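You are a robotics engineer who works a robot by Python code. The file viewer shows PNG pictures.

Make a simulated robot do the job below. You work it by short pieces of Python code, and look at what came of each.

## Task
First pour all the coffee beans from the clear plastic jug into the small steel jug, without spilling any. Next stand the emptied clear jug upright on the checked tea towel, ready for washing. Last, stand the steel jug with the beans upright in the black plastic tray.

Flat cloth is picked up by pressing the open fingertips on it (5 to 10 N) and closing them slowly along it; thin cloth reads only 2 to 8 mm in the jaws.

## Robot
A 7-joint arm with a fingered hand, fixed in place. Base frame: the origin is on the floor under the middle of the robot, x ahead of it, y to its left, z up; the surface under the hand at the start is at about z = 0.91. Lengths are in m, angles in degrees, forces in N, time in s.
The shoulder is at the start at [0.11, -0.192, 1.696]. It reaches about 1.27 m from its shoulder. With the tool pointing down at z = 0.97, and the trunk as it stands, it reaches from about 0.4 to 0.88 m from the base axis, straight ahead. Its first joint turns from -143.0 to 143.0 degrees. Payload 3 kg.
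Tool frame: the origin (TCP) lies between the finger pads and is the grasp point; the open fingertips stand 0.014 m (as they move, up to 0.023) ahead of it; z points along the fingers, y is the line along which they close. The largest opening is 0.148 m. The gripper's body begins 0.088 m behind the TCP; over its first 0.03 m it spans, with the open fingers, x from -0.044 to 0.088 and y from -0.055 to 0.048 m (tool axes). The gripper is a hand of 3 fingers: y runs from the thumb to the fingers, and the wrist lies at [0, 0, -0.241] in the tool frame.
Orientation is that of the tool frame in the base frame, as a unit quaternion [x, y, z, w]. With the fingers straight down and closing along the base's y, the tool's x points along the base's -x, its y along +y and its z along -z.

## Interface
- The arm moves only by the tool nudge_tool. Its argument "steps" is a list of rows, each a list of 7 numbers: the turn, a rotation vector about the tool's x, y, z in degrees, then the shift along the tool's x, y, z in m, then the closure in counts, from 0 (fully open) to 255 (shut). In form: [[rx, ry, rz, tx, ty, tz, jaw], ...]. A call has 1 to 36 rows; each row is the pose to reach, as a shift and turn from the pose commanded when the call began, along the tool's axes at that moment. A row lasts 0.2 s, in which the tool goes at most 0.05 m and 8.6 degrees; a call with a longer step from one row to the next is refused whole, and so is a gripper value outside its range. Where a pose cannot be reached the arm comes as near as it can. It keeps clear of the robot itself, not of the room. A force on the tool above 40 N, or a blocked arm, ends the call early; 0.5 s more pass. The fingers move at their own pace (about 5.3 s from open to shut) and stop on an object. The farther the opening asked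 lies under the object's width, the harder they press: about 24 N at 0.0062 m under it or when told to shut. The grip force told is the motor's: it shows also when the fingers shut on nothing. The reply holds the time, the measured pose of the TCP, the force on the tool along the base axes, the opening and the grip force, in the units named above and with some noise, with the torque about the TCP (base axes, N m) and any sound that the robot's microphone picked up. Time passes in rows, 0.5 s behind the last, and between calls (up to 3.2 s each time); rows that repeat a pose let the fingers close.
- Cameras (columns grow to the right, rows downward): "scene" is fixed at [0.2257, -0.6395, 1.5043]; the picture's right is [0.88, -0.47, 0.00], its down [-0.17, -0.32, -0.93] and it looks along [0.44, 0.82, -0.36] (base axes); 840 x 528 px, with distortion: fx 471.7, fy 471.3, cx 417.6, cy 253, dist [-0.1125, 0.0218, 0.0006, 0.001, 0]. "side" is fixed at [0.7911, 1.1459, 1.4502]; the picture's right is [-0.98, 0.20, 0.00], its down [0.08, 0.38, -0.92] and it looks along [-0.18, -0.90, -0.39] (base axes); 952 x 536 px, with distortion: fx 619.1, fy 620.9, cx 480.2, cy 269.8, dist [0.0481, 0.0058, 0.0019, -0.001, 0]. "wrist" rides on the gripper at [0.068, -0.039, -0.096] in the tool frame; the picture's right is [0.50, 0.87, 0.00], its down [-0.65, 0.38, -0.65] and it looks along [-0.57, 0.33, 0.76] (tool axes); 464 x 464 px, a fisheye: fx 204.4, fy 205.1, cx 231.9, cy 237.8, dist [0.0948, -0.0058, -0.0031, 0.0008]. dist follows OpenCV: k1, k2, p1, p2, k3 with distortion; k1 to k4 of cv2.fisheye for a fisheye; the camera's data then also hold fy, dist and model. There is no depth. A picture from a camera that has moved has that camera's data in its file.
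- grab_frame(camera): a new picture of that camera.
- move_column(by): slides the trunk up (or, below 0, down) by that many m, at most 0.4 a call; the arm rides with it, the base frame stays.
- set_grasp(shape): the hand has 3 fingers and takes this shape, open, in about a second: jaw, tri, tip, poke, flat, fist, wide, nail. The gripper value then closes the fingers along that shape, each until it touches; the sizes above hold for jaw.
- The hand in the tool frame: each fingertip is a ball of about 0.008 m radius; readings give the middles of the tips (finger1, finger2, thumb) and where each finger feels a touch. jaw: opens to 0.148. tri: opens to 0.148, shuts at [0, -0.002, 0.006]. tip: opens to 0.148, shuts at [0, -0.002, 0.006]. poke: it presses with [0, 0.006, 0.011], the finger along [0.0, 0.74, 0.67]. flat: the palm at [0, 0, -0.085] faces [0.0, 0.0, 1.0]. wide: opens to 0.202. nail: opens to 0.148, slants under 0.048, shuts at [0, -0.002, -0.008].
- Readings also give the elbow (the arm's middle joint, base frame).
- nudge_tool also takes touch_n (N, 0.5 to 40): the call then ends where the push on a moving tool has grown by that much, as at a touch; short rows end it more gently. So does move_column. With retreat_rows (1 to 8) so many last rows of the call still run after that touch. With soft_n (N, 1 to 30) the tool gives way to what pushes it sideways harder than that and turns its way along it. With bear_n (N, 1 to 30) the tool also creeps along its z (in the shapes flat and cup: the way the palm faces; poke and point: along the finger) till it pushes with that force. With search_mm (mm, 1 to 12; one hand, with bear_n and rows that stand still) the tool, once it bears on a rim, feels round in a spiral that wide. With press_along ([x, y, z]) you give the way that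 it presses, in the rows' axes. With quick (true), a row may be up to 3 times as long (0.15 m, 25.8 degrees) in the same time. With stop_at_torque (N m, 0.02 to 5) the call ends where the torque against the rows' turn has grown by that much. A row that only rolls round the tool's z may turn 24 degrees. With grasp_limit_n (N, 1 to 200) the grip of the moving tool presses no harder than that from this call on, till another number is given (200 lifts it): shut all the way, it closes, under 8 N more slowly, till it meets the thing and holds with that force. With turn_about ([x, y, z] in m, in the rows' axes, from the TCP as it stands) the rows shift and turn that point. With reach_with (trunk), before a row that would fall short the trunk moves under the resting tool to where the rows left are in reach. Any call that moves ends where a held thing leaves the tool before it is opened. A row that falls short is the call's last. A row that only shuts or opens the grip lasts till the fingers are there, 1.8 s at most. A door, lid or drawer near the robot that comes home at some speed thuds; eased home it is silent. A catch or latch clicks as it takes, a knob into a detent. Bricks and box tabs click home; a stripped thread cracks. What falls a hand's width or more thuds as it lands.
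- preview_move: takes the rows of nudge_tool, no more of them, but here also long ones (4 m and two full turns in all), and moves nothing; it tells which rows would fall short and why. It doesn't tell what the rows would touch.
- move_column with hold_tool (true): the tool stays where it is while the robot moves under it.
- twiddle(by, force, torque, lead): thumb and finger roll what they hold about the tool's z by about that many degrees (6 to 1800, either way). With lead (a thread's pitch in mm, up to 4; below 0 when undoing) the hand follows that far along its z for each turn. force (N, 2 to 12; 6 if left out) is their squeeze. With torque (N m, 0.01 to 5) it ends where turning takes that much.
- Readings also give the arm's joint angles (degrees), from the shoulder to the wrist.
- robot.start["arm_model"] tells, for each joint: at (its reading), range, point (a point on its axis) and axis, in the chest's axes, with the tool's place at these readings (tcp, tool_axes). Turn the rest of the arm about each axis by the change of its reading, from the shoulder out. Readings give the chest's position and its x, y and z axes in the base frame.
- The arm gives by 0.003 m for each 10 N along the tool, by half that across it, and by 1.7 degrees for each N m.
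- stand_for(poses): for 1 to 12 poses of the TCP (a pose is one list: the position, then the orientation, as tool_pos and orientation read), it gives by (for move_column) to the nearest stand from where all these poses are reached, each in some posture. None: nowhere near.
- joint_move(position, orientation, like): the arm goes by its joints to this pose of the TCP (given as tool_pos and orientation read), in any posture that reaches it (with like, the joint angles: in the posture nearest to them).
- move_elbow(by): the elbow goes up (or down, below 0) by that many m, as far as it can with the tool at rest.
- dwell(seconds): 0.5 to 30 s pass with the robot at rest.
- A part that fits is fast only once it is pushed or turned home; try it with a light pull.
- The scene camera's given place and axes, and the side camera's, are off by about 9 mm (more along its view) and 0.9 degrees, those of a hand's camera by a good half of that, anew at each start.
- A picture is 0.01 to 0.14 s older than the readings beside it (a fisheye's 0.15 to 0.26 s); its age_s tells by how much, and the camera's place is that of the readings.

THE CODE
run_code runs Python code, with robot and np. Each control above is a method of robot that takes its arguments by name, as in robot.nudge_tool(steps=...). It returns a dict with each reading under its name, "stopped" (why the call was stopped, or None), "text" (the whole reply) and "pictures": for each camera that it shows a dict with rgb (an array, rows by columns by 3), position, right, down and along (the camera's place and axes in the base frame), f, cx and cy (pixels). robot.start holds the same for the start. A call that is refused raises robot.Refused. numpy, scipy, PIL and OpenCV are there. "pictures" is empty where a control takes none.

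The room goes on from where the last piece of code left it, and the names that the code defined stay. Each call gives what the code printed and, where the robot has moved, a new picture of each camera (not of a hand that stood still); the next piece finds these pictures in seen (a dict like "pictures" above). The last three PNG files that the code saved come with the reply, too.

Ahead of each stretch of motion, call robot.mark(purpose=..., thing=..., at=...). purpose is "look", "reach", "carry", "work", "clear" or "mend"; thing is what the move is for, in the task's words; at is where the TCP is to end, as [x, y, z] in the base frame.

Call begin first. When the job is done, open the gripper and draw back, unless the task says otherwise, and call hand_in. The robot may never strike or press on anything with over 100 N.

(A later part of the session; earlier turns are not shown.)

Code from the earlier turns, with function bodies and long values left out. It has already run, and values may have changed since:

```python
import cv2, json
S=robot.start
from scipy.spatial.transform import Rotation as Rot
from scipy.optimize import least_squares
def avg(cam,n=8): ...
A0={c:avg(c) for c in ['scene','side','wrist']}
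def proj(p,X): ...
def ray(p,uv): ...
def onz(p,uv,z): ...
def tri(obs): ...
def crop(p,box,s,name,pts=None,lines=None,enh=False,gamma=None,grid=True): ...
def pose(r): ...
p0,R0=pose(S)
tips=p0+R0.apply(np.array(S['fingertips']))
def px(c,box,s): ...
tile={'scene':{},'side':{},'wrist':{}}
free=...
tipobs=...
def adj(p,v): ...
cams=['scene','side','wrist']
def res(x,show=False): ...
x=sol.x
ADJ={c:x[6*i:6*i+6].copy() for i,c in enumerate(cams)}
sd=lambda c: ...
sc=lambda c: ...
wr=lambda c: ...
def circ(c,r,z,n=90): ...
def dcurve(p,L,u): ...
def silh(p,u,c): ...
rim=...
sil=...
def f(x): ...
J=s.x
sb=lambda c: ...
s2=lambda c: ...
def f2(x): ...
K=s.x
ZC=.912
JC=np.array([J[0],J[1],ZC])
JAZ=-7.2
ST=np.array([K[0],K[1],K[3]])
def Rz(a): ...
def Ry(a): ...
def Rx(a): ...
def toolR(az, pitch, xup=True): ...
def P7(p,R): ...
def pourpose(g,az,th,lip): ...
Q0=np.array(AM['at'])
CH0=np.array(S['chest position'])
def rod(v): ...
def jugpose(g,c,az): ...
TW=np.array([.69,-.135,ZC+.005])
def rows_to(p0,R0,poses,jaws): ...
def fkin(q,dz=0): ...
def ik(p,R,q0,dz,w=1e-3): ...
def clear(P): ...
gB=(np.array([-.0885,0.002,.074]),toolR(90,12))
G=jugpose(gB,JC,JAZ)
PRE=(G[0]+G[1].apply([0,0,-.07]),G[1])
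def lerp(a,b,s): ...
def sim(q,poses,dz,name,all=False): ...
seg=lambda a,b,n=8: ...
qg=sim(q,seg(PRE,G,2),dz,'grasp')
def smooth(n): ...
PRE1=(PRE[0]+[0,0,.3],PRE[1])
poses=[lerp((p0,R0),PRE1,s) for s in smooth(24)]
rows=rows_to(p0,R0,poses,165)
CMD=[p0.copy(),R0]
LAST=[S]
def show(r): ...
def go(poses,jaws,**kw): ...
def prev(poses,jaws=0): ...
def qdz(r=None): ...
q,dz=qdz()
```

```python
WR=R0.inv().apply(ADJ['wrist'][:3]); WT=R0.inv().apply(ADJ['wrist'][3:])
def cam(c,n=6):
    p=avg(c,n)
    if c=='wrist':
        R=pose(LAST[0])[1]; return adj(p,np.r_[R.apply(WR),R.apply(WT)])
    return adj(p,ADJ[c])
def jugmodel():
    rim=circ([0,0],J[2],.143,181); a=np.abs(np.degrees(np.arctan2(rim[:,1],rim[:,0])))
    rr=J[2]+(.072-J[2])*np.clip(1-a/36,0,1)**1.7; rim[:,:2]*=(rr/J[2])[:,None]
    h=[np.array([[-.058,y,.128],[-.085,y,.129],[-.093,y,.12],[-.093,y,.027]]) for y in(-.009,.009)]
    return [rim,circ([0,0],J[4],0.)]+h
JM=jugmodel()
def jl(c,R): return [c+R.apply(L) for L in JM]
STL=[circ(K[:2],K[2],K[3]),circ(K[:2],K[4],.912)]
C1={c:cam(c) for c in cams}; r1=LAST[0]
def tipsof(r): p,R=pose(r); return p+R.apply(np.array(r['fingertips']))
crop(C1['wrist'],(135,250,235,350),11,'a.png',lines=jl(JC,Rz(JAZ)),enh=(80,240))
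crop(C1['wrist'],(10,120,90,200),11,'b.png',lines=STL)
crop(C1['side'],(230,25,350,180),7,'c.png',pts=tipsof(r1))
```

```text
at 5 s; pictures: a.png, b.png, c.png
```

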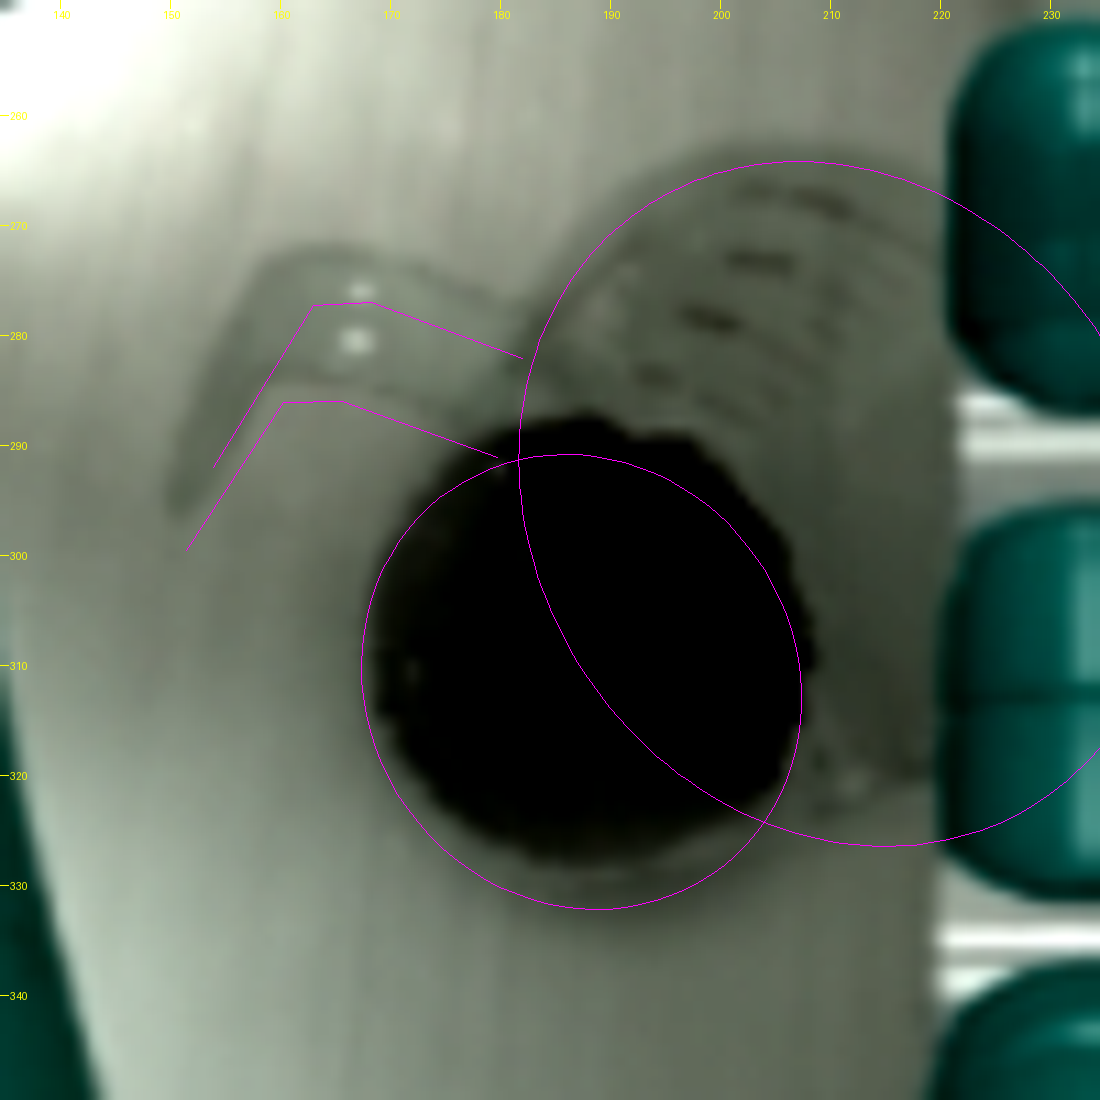

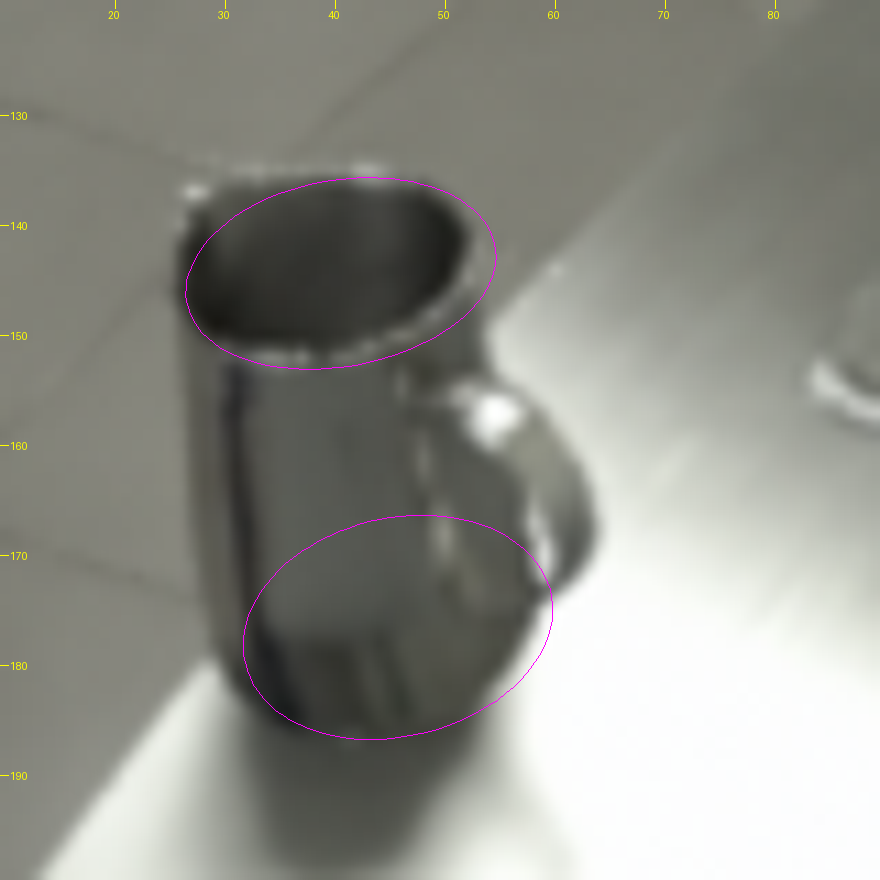

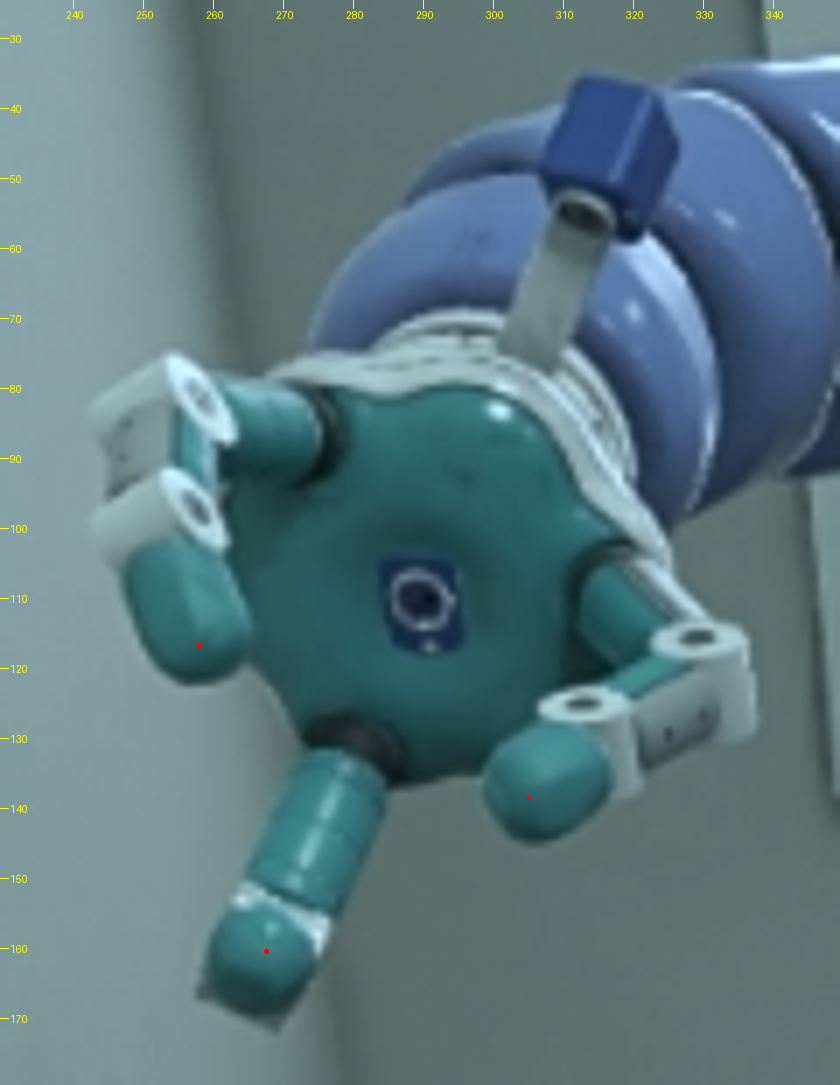

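```python
def column(by,**kw):
    r=robot.move_column(by=by,**kw)
    if r['stopped']: CMD[0],CMD[1]=pose(r); print('STOPPED',r['stopped'])
    elif not kw.get('hold_tool'): CMD[0]=CMD[0]+[0,0,by]
    show(r); return r
r2=column(-.3)
C2={c:cam(c) for c in cams}
crop(C2['wrist'],(0,0,464,464),3,'a.png',lines=jl(JC,Rz(JAZ)),pts=tipsof(r2))
crop(C2['side'],(150,250,380,470),6,'b.png',pts=tipsof(r2))
crop(C2['scene'],(420,200,600,340),7,'c.png',pts=tipsof(r2))
```

```text
time_s: 9.4
tool_pos: [0.8834, 0.3241, 1.0009]
orientation: [0.583, 0.514, 0.472, -0.416]
ft_force: [0.7, -0.4, 0.2]
torque: [0.01, -0.04, 0.03]
gripper_width: 0.0521
grasp_force: 0.0
shape: jaw
fingertips: [[0.0291, 0.0169, 0.0068], [-0.0287, 0.0165, 0.0057], [0.0001, -0.0344, 0.0058]]
joint angles: [8.1, 21.0, -15.9, 7.6, 59.6, -22.1, 13.1]
elbow: [0.6127, -0.0776, 1.0421]
trunk travel left (down, up): [-0.514, 0.376]
chest position: [0.0036, -0.0004, 1.3111]
chest axes: [[1.0, 0.0001, -0.0022], [-0.0001, 1.0, 0.0007], [0.0022, -0.0007, 1.0]]
err mm [-0.9 -0.2  0.3] deg [-0.02 -0.01 -0.01]
at 9 s; pictures: scene, wrist, side, a.png, b.png, c.png
```

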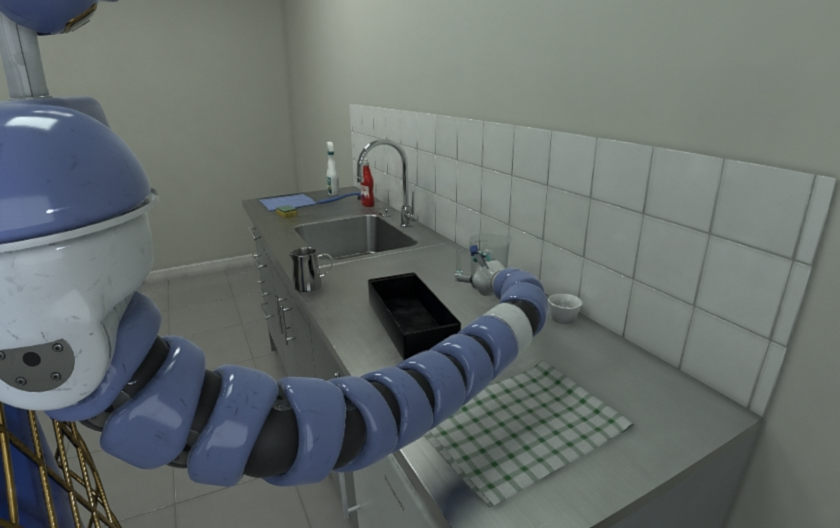

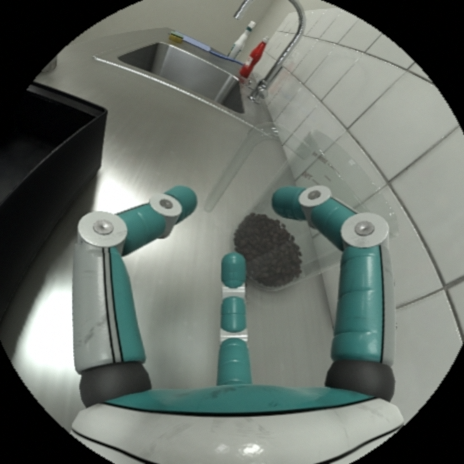

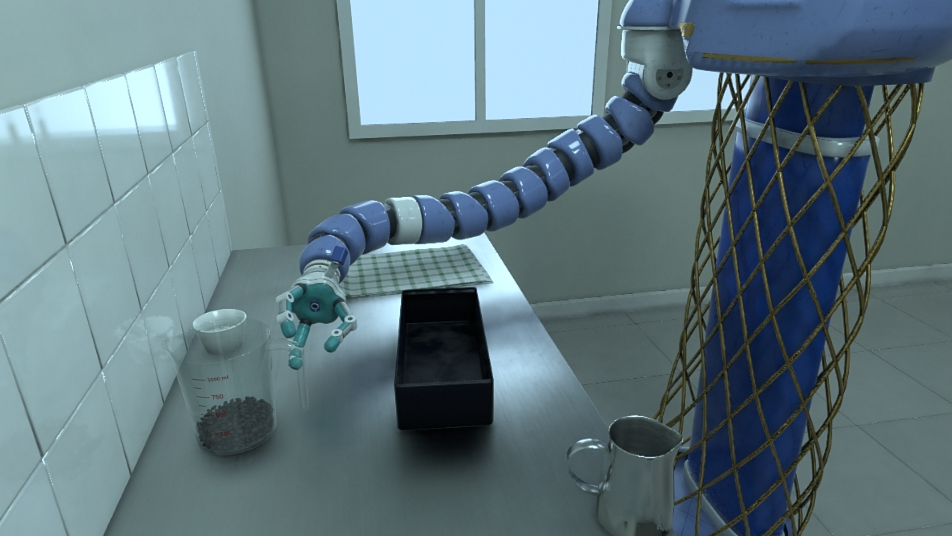

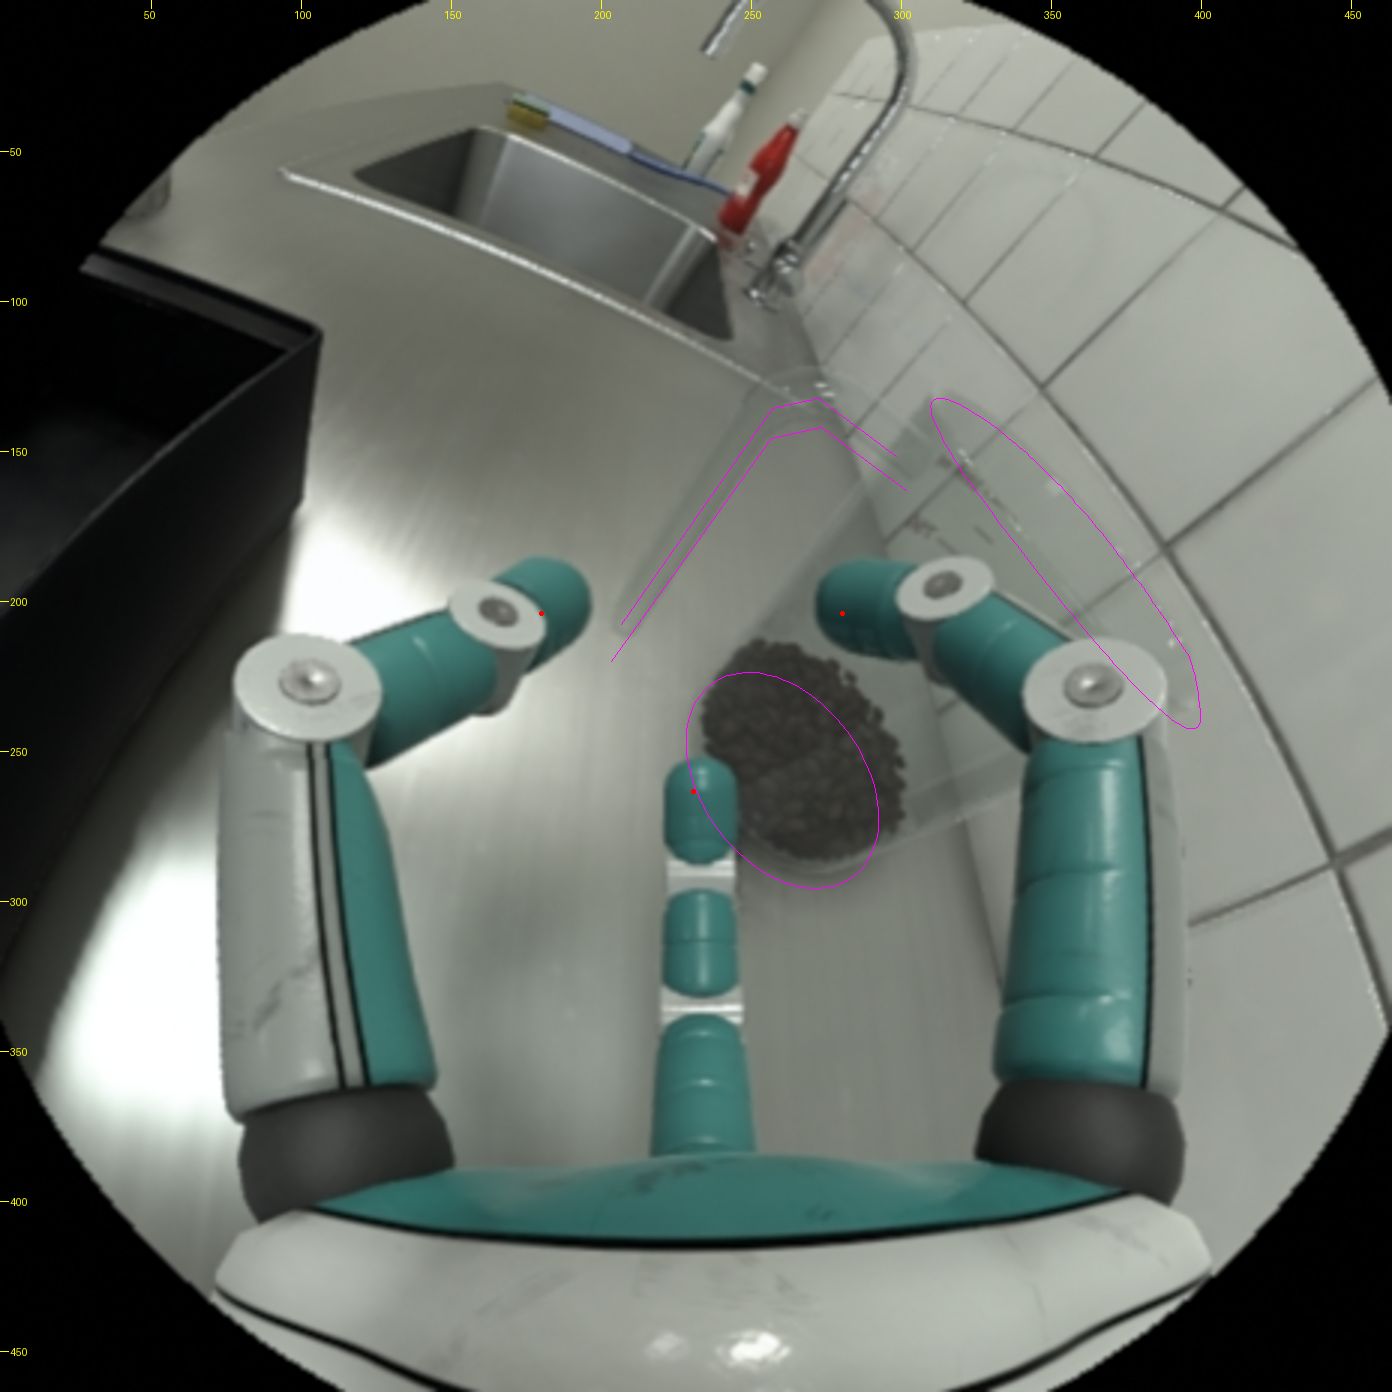

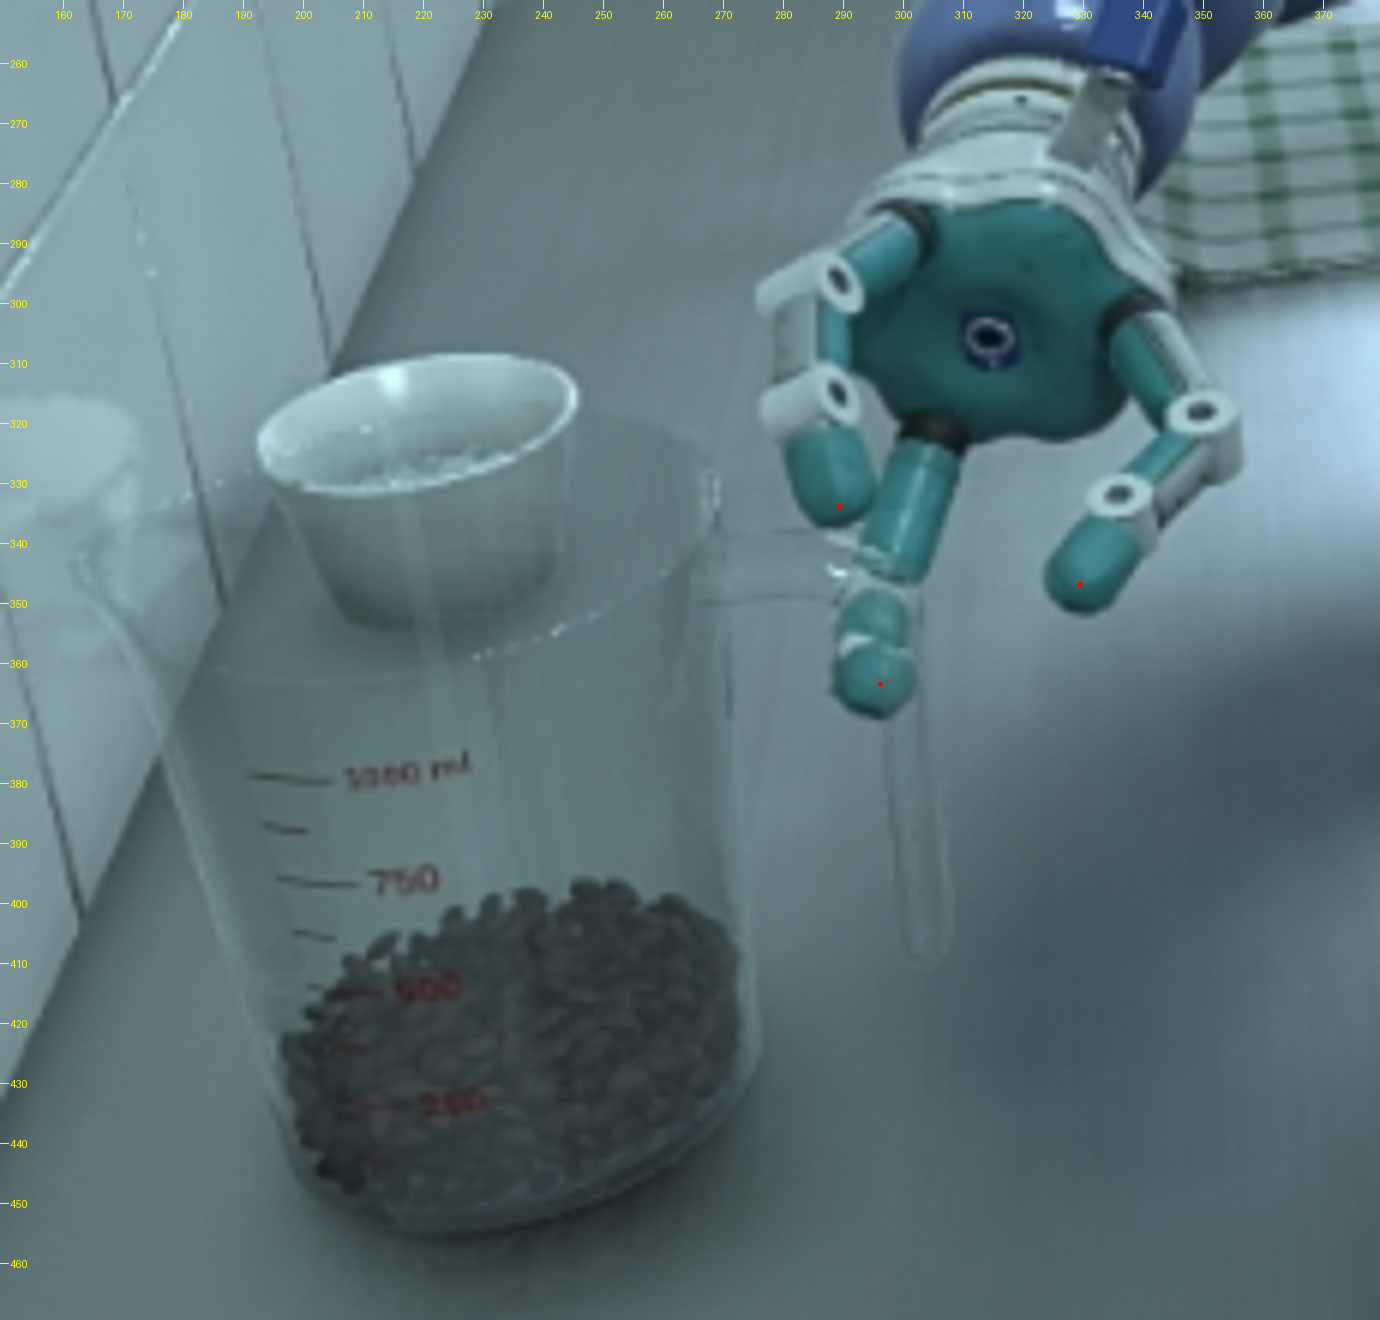

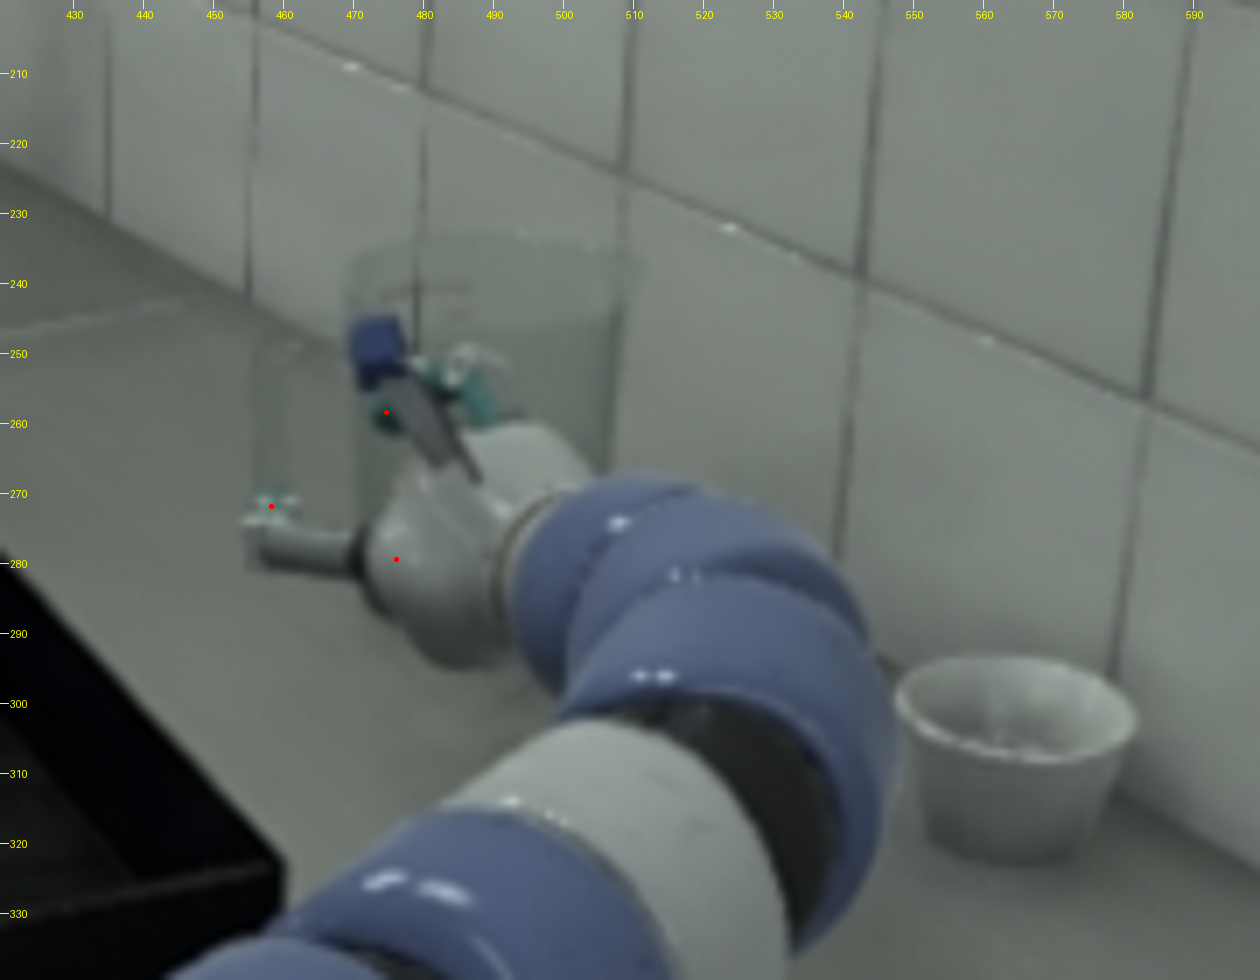

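```python
C2['wrist']=cam('wrist',16)
def hp(p,box,s,name,g=6,sig=6,lines=None,pts=None):
    a=p['rgb'].astype(float); b=cv2.GaussianBlur(a,(0,0),sig)
    q=dict(p); q['rgb']=np.clip(128+(a-b)*g+(b-128)*.4,0,255).astype(np.uint8); crop(q,box,s,name,lines=lines,pts=pts)
hp(C2['wrist'],(170,105,350,245),8,'a.png',g=4)
crop(C1['wrist'],(0,0,464,464),3,'b.png',pts=[[x[18]+x[23]*x[21]*i,x[19]+x[21]*i,x[20]+x[22]*j] for i in range(3,12) for j in range(3)]+[x[25:28],x[28:31]])
crop(C2['wrist'],(0,0,464,464),3,'c.png',pts=[[x[18]+x[23]*x[21]*i,x[19]+x[21]*i,x[20]+x[22]*j] for i in range(3,12) for j in range(3)]+[x[25:28],x[28:31]])
```

```text
at 9 s; pictures: a.png, b.png, c.png
```

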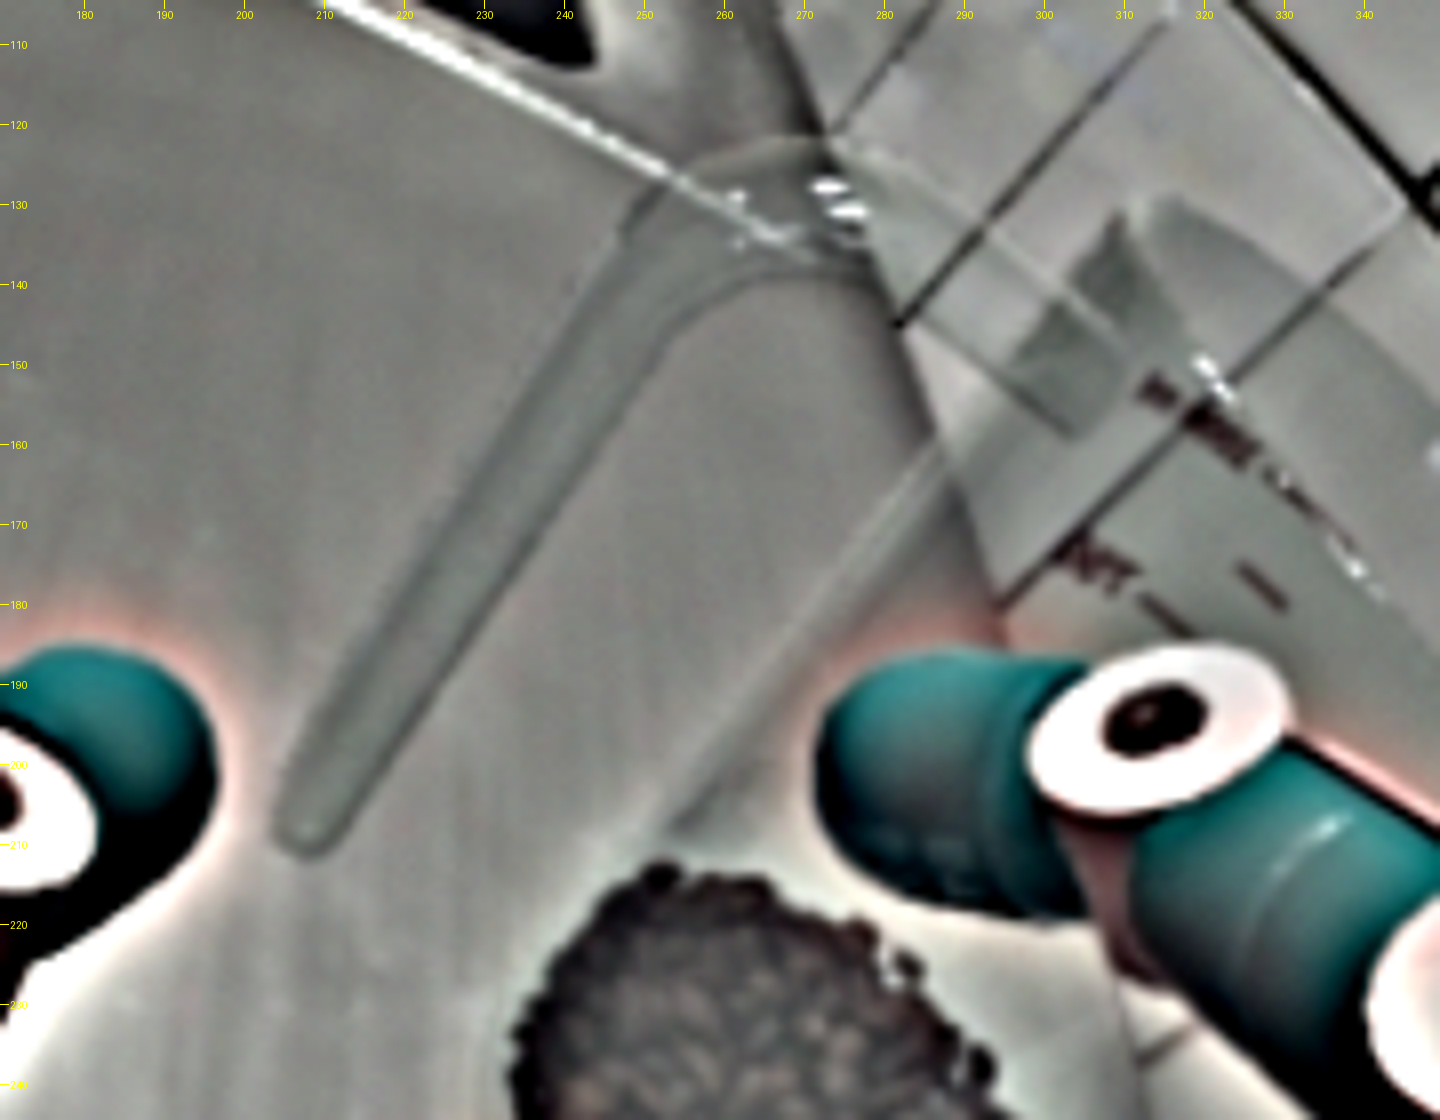

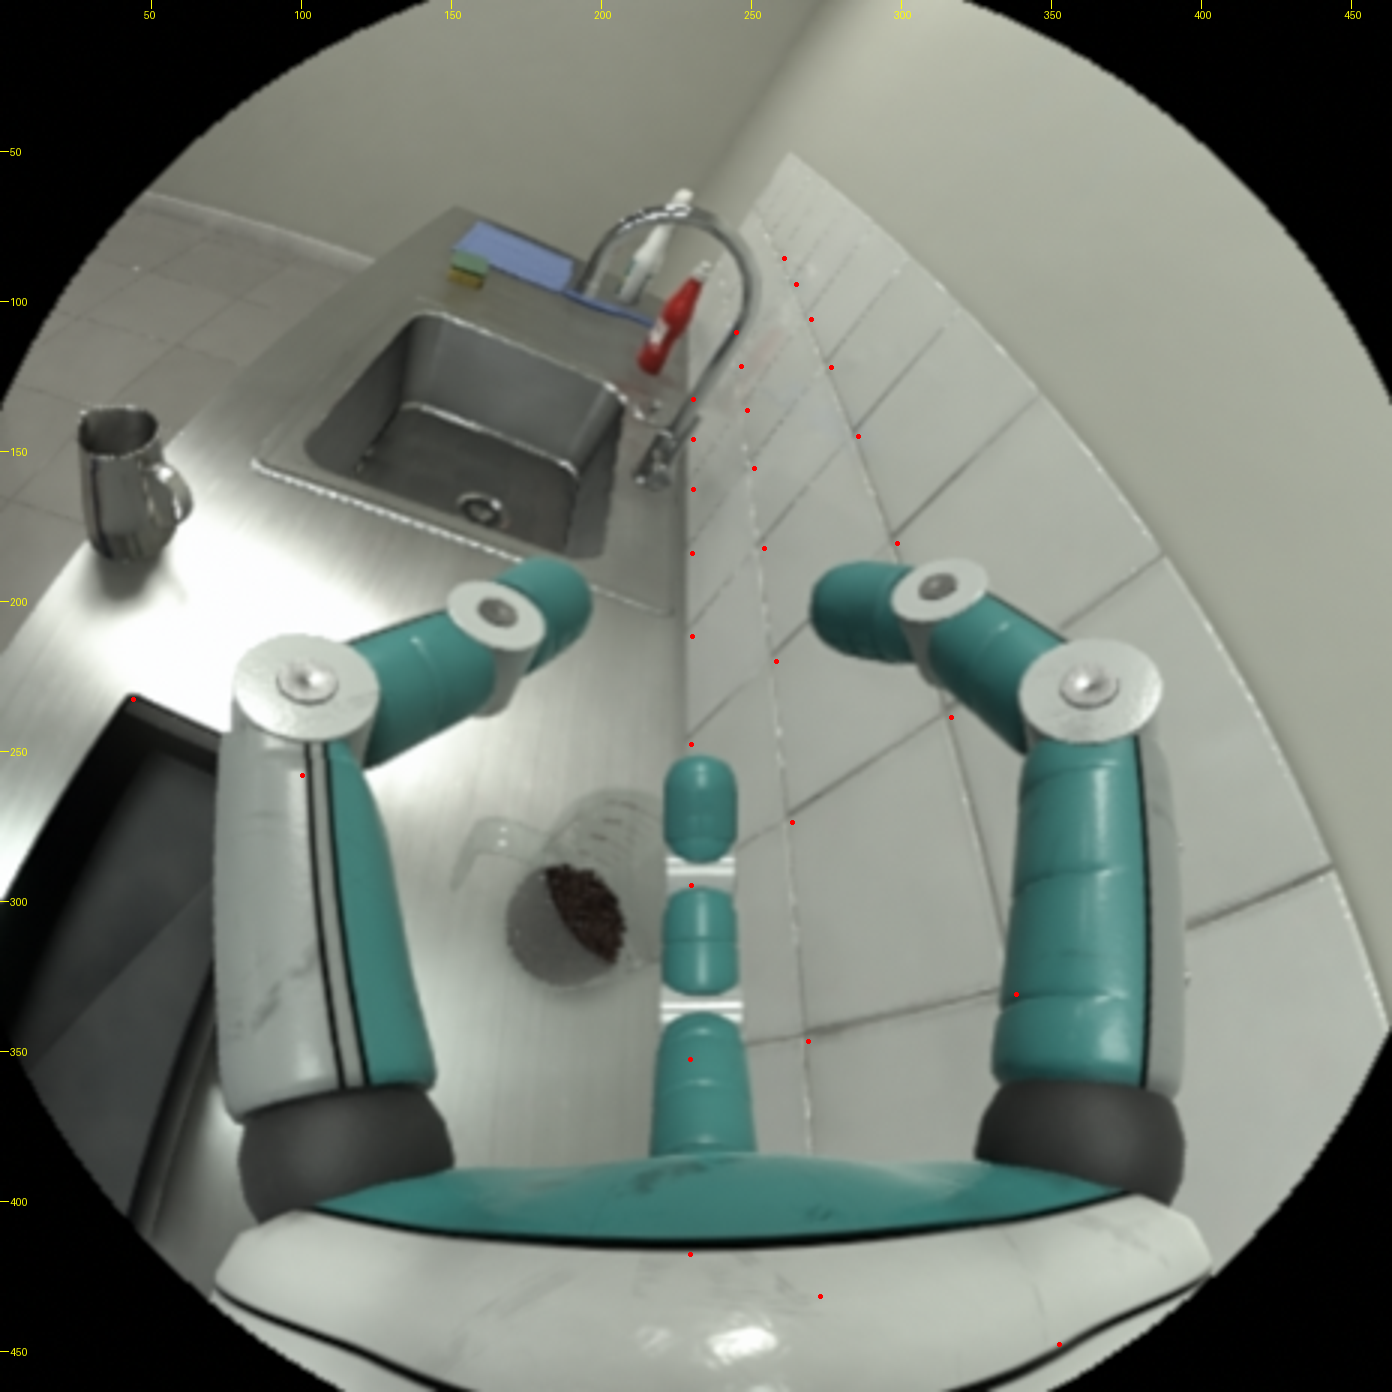

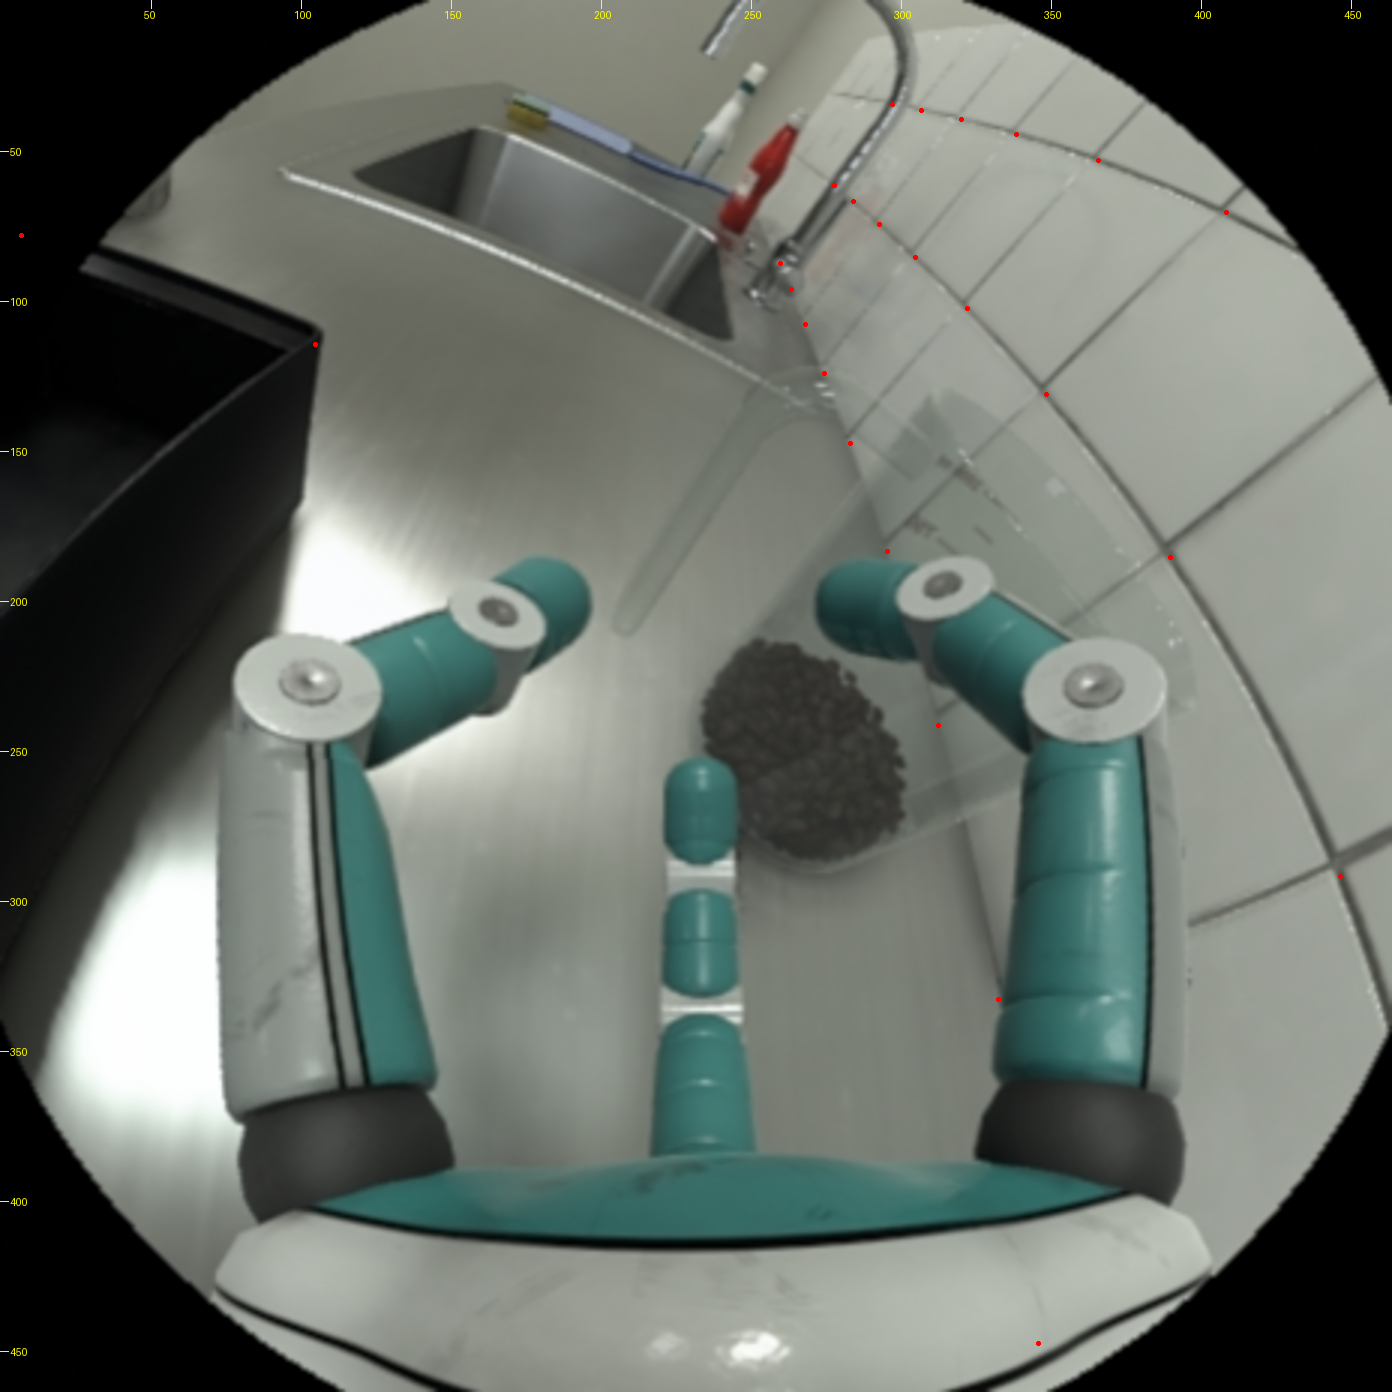

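```python
f3=lambda c:px(c,(0,0),3)
V={'scene':A0['scene'],'side':A0['side'],'wrist':A0['wrist']}
RV={'wrist':R0}
def raw_w(C,r):
    R=pose(r)[1]; return adj(C,-np.r_[R.apply(WR),R.apply(WT)])
V['w1']=raw_w(C1['wrist'],r1); RV['w1']=pose(r1)[1]
V['w2']=raw_w(C2['wrist'],r2); RV['w2']=pose(r2)[1]
tile['w1']={k:f3(c) for k,c in {(4,1):(808,1035),(5,1):(786,818),(5,2):(945,708),(6,1):(772,655),(6,2):(892,537),(7,1):(760,543),(7,2):(853,432),(6,0):(688,742),(7,0):(688,632)}.items()}
tile['w2']={k:f3(c) for k,c in {(4,1):(1335,862),(5,1):(1165,547),(6,1):(1043,387),(7,1):(963,302),(8,1):(911,253),(6,2):(1222,208),(7,2):(1094,157),(8,2):(1012,131),(6,0):(885,543),(7,0):(847,436)}.items()}
free['trayA']['w1']=f3((133,692)); free['trayB']['w2']=f3((322,335))
h8=lambda c:px(c,(170,105),8); w1=lambda c:px(c,(135,250),11)
free['hb']={'side':sd((1234,868)),'scene':sc((228,955)),'w2':h8((310,828)),'w1':w1((188,478))}
free['hk']={'side':sd((1172,372)),'scene':sc((240,440)),'w2':h8((735,215)),'w1':w1((295,315))}
free['spout']={'side':sd((100,345)),'scene':sc((1072,250)),'wrist':wr((392,1066))}
free['st_spout']['w1']=px((190,192),(10,120),11)
TIPO=[('side',tips,tipobs['side']),('scene',tips,tipobs['scene']),
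      ('side',tipsof(r1),[px(c,(230,25),7) for c in [(195,634),(262,950),(538,792)]]),
      ('side',tipsof(r2),[px(c,(150,250),6) for c in [(836,491),(875,682),(1084,578)]]),
      ('w2',tipsof(r2),[f3(c) for c in [(860,604),(701,791),(546,602)]])]
vn=list(V); fk=list(free)
def mkcams(x):
    C={}
    for i,c in enumerate(vn):
        v=x[6*i:6*i+6].copy()
        if c in RV: e=x[6*len(vn):6*len(vn)+6]; v+=np.r_[RV[c].apply(e[:3]),RV[c].apply(e[3:])]
        C[c]=adj(V[c],v)
    return C
def res2(x,show=False):
    C=mkcams(x); r=[]; n=6*len(vn)
    for i,c in enumerate(vn):
        a,b=(.15,.0012) if c in RV else (.55,.006)
        r+=list(x[6*i:6*i+3]/np.radians(a))+list(x[6*i+3:6*i+6]/b)
    r+=list(x[n:n+3]/np.radians(.35))+list(x[n+3:n+6]/.0035)
    X0,Y0,Z0,py,pz,yaw,zc=x[n+6:n+13]
    for c in vn:
        for k,u in tile.get(c,{}).items():
            e=proj(C[c],[X0+yaw*py*k[0],Y0+py*k[0],Z0+pz*k[1] if k[1] else zc])[0]-u
            r+=list(e/(.5 if k[1] else 1.))
            if show and np.abs(e).max()>1: print(c,k,e.round(1))
    r.append(yaw/0.01); r.append((zc-.91)/.004)
    for j,k in enumerate(fk):
        for c,u in free[k].items():
            e=proj(C[c],x[n+13+3*j:n+16+3*j])[0]-u; r+=list(e/.9)
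            if show and np.abs(e).max()>1: print(c,k,e.round(1))
    for c,X,us in TIPO:
        e=proj(C[c],X)-np.array(us); r+=list(e.ravel()/1.5)
        if show: print(c,e.round(1).tolist())
    return np.array(r)
n=6*len(vn)
y0=np.r_[np.zeros(n+6),x[18:25],np.concatenate([tri([(V[c],u) for c,u in free[k].items()])[0] for k in fk])]
y=least_squares(res2,y0,loss='soft_l1').x; res2(y,True)
print(np.degrees(y[:n+6].reshape(-1,6)[:,:3]).round(2),y[:n+6].reshape(-1,6)[:,3:].round(4),y[n+6:n+13])
FP={k:y[n+13+3*j:n+16+3*j] for j,k in enumerate(fk)}
for k in fk: print(k,FP[k])
CV=mkcams(y)
p2,R2=pose(r2)
for k in('hb','hk'): print(k,'in tool',R2.inv().apply(FP[k]-p2-y[27:30]))
```

```text
side (1, 0) [0.2 1.1]
side [[-0.6, -0.7], [-0.0, -0.5], [-0.7, -0.7]]
scene [[0.7, 0.1], [0.2, 0.1], [0.5, -0.3]]
side [[0.7, 0.8], [0.7, -0.7], [-1.2, -0.2]]
side [[0.4, 1.4], [0.8, -0.7], [-0.9, 0.1]]
w2 [[-3.3, 0.5], [-0.7, -2.1], [0.6, 0.8]]
[[ 0.33  0.75  1.28]
 [-0.   -0.32 -0.38]
 [-0.03  0.1   0.04]
 [ 0.02 -0.03 -0.01]
 [-0.08  0.02 -0.05]
 [-0.21  0.24 -0.35]] [[ 0.0101 -0.0026 -0.0066]
 [ 0.0032 -0.0001 -0.0002]
 [-0.0004  0.0002 -0.0002]
 [ 0.0005 -0.0001 -0.0003]
 [-0.001  -0.0001 -0.0003]
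 [-0.0027 -0.0003  0.0004]] [ 1.0946 -0.3214  0.9109  0.1533  0.153  -0.0001  0.9122]
trayA [0.6355 0.4467 0.9817]
trayB [0.7647 0.4298 0.9809]
trayC [0.7261 0.1278 0.9821]
trayD [0.5968 0.1433 0.9819]
tw_a [ 0.525  -0.0237  0.9122]
tw_g1 [ 0.8295 -0.0417  0.9195]
tw_g2 [ 0.8345 -0.2121  0.9187]
tw_g3 [ 0.5635 -0.2244  0.9175]
st_spout [0.4695 0.6505 1.017 ]
hb [0.8886 0.3945 0.9415]
hk [0.8877 0.3932 1.0371]
spout [1.051  0.3739 1.0533]
hb in tool [-0.0431 -0.0027  0.0815]
hk in tool [ 0.0502 -0.0034  0.0602]
at 9 s; pictures: none, as the robot has not moved
```

```python
ADJ['scene']=y[0:6].copy(); ADJ['side']=y[6:12].copy(); WR=y[n:n+3].copy(); WT=y[n+3:n+6].copy()
rimv=rim; 
def f(x):
    r=[dcurve(CV[c],circ(x[:2],x[2],x[3],360),u) for c,u in rim]
    for c,u in sil:
        d,z=silh(CV[c],u,x[:2]); r.append((d-(x[4]+x[5]*(z-.912)))*500)
    return r
J=least_squares(f,J).x; print(J)
JC=np.array([J[0],J[1],ZC]); JAZ=-7.0
RG_=toolR(90+JAZ,9)
H=np.array([.8895,.394,.981])
G=(H-RG_.apply([0,-.0042,.0045]),RG_)
poses=[lerp(tuple(CMD),G,s) for s in smooth(8)]
q,dz=qdz(); sim(q,poses,dz,'in'); prev(poses)
robot.mark(purpose='reach',thing='clear plastic jug',at=[float(v) for v in G[0]])
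r3=go(poses,[168,172,176,178,178,178,178,178],touch_n=6)
C3={c:cam(c) for c in cams}
hp(C3['wrist'],(130,90,400,360),5,'a.png',g=2.5,pts=tipsof(r3))
crop(C3['side'],(150,280,380,470),6,'b.png',pts=tipsof(r3))
```

```text
[0.9798 0.3823 0.0594 1.0545 0.0505 0.0532]
in [-10.5  24.2  -5.6   2.4  80.5 -20.2  -3.6] 0.0 [0.053 0.065 0.093 0.174 0.456]
max step 0.012496832888603067 0.5520035723705644
every row is in reach
fingertips at the last pose, as now bent (base frame): [[0.909, 0.397, 1.01], [0.908, 0.388, 0.952], [0.858, 0.398, 0.981]]
time_s: 13.7
tool_pos: [0.8917, 0.3884, 0.9824]
orientation: [0.568, 0.504, 0.487, -0.431]
ft_force: [-0.4, -0.1, -0.3]
torque: [0.0, 0.02, 0.02]
gripper_width: 0.0453
grasp_force: 0.0
shape: jaw
fingertips: [[0.0268, 0.0148, 0.0067], [-0.0257, 0.0153, 0.0063], [0.0005, -0.0311, 0.0065]]
joint angles: [-6.6, 24.1, -8.3, 2.4, 78.8, -19.8, -3.2]
elbow: [0.6328, -0.0264, 1.0651]
joints allow a turn about the tool's z of: [200.0, -170.0]
trunk travel left (down, up): [-0.514, 0.376]
chest position: [0.0037, -0.0001, 1.3112]
chest axes: [[1.0, 0.0001, -0.0023], [-0.0001, 1.0, 0.0004], [0.0023, -0.0004, 1.0]]
err mm [-1.4 -0.7  0.7] deg [ 0.14 -0.09  0.1 ]
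at 14 s; pictures: scene, wrist, side, a.png, b.png
```

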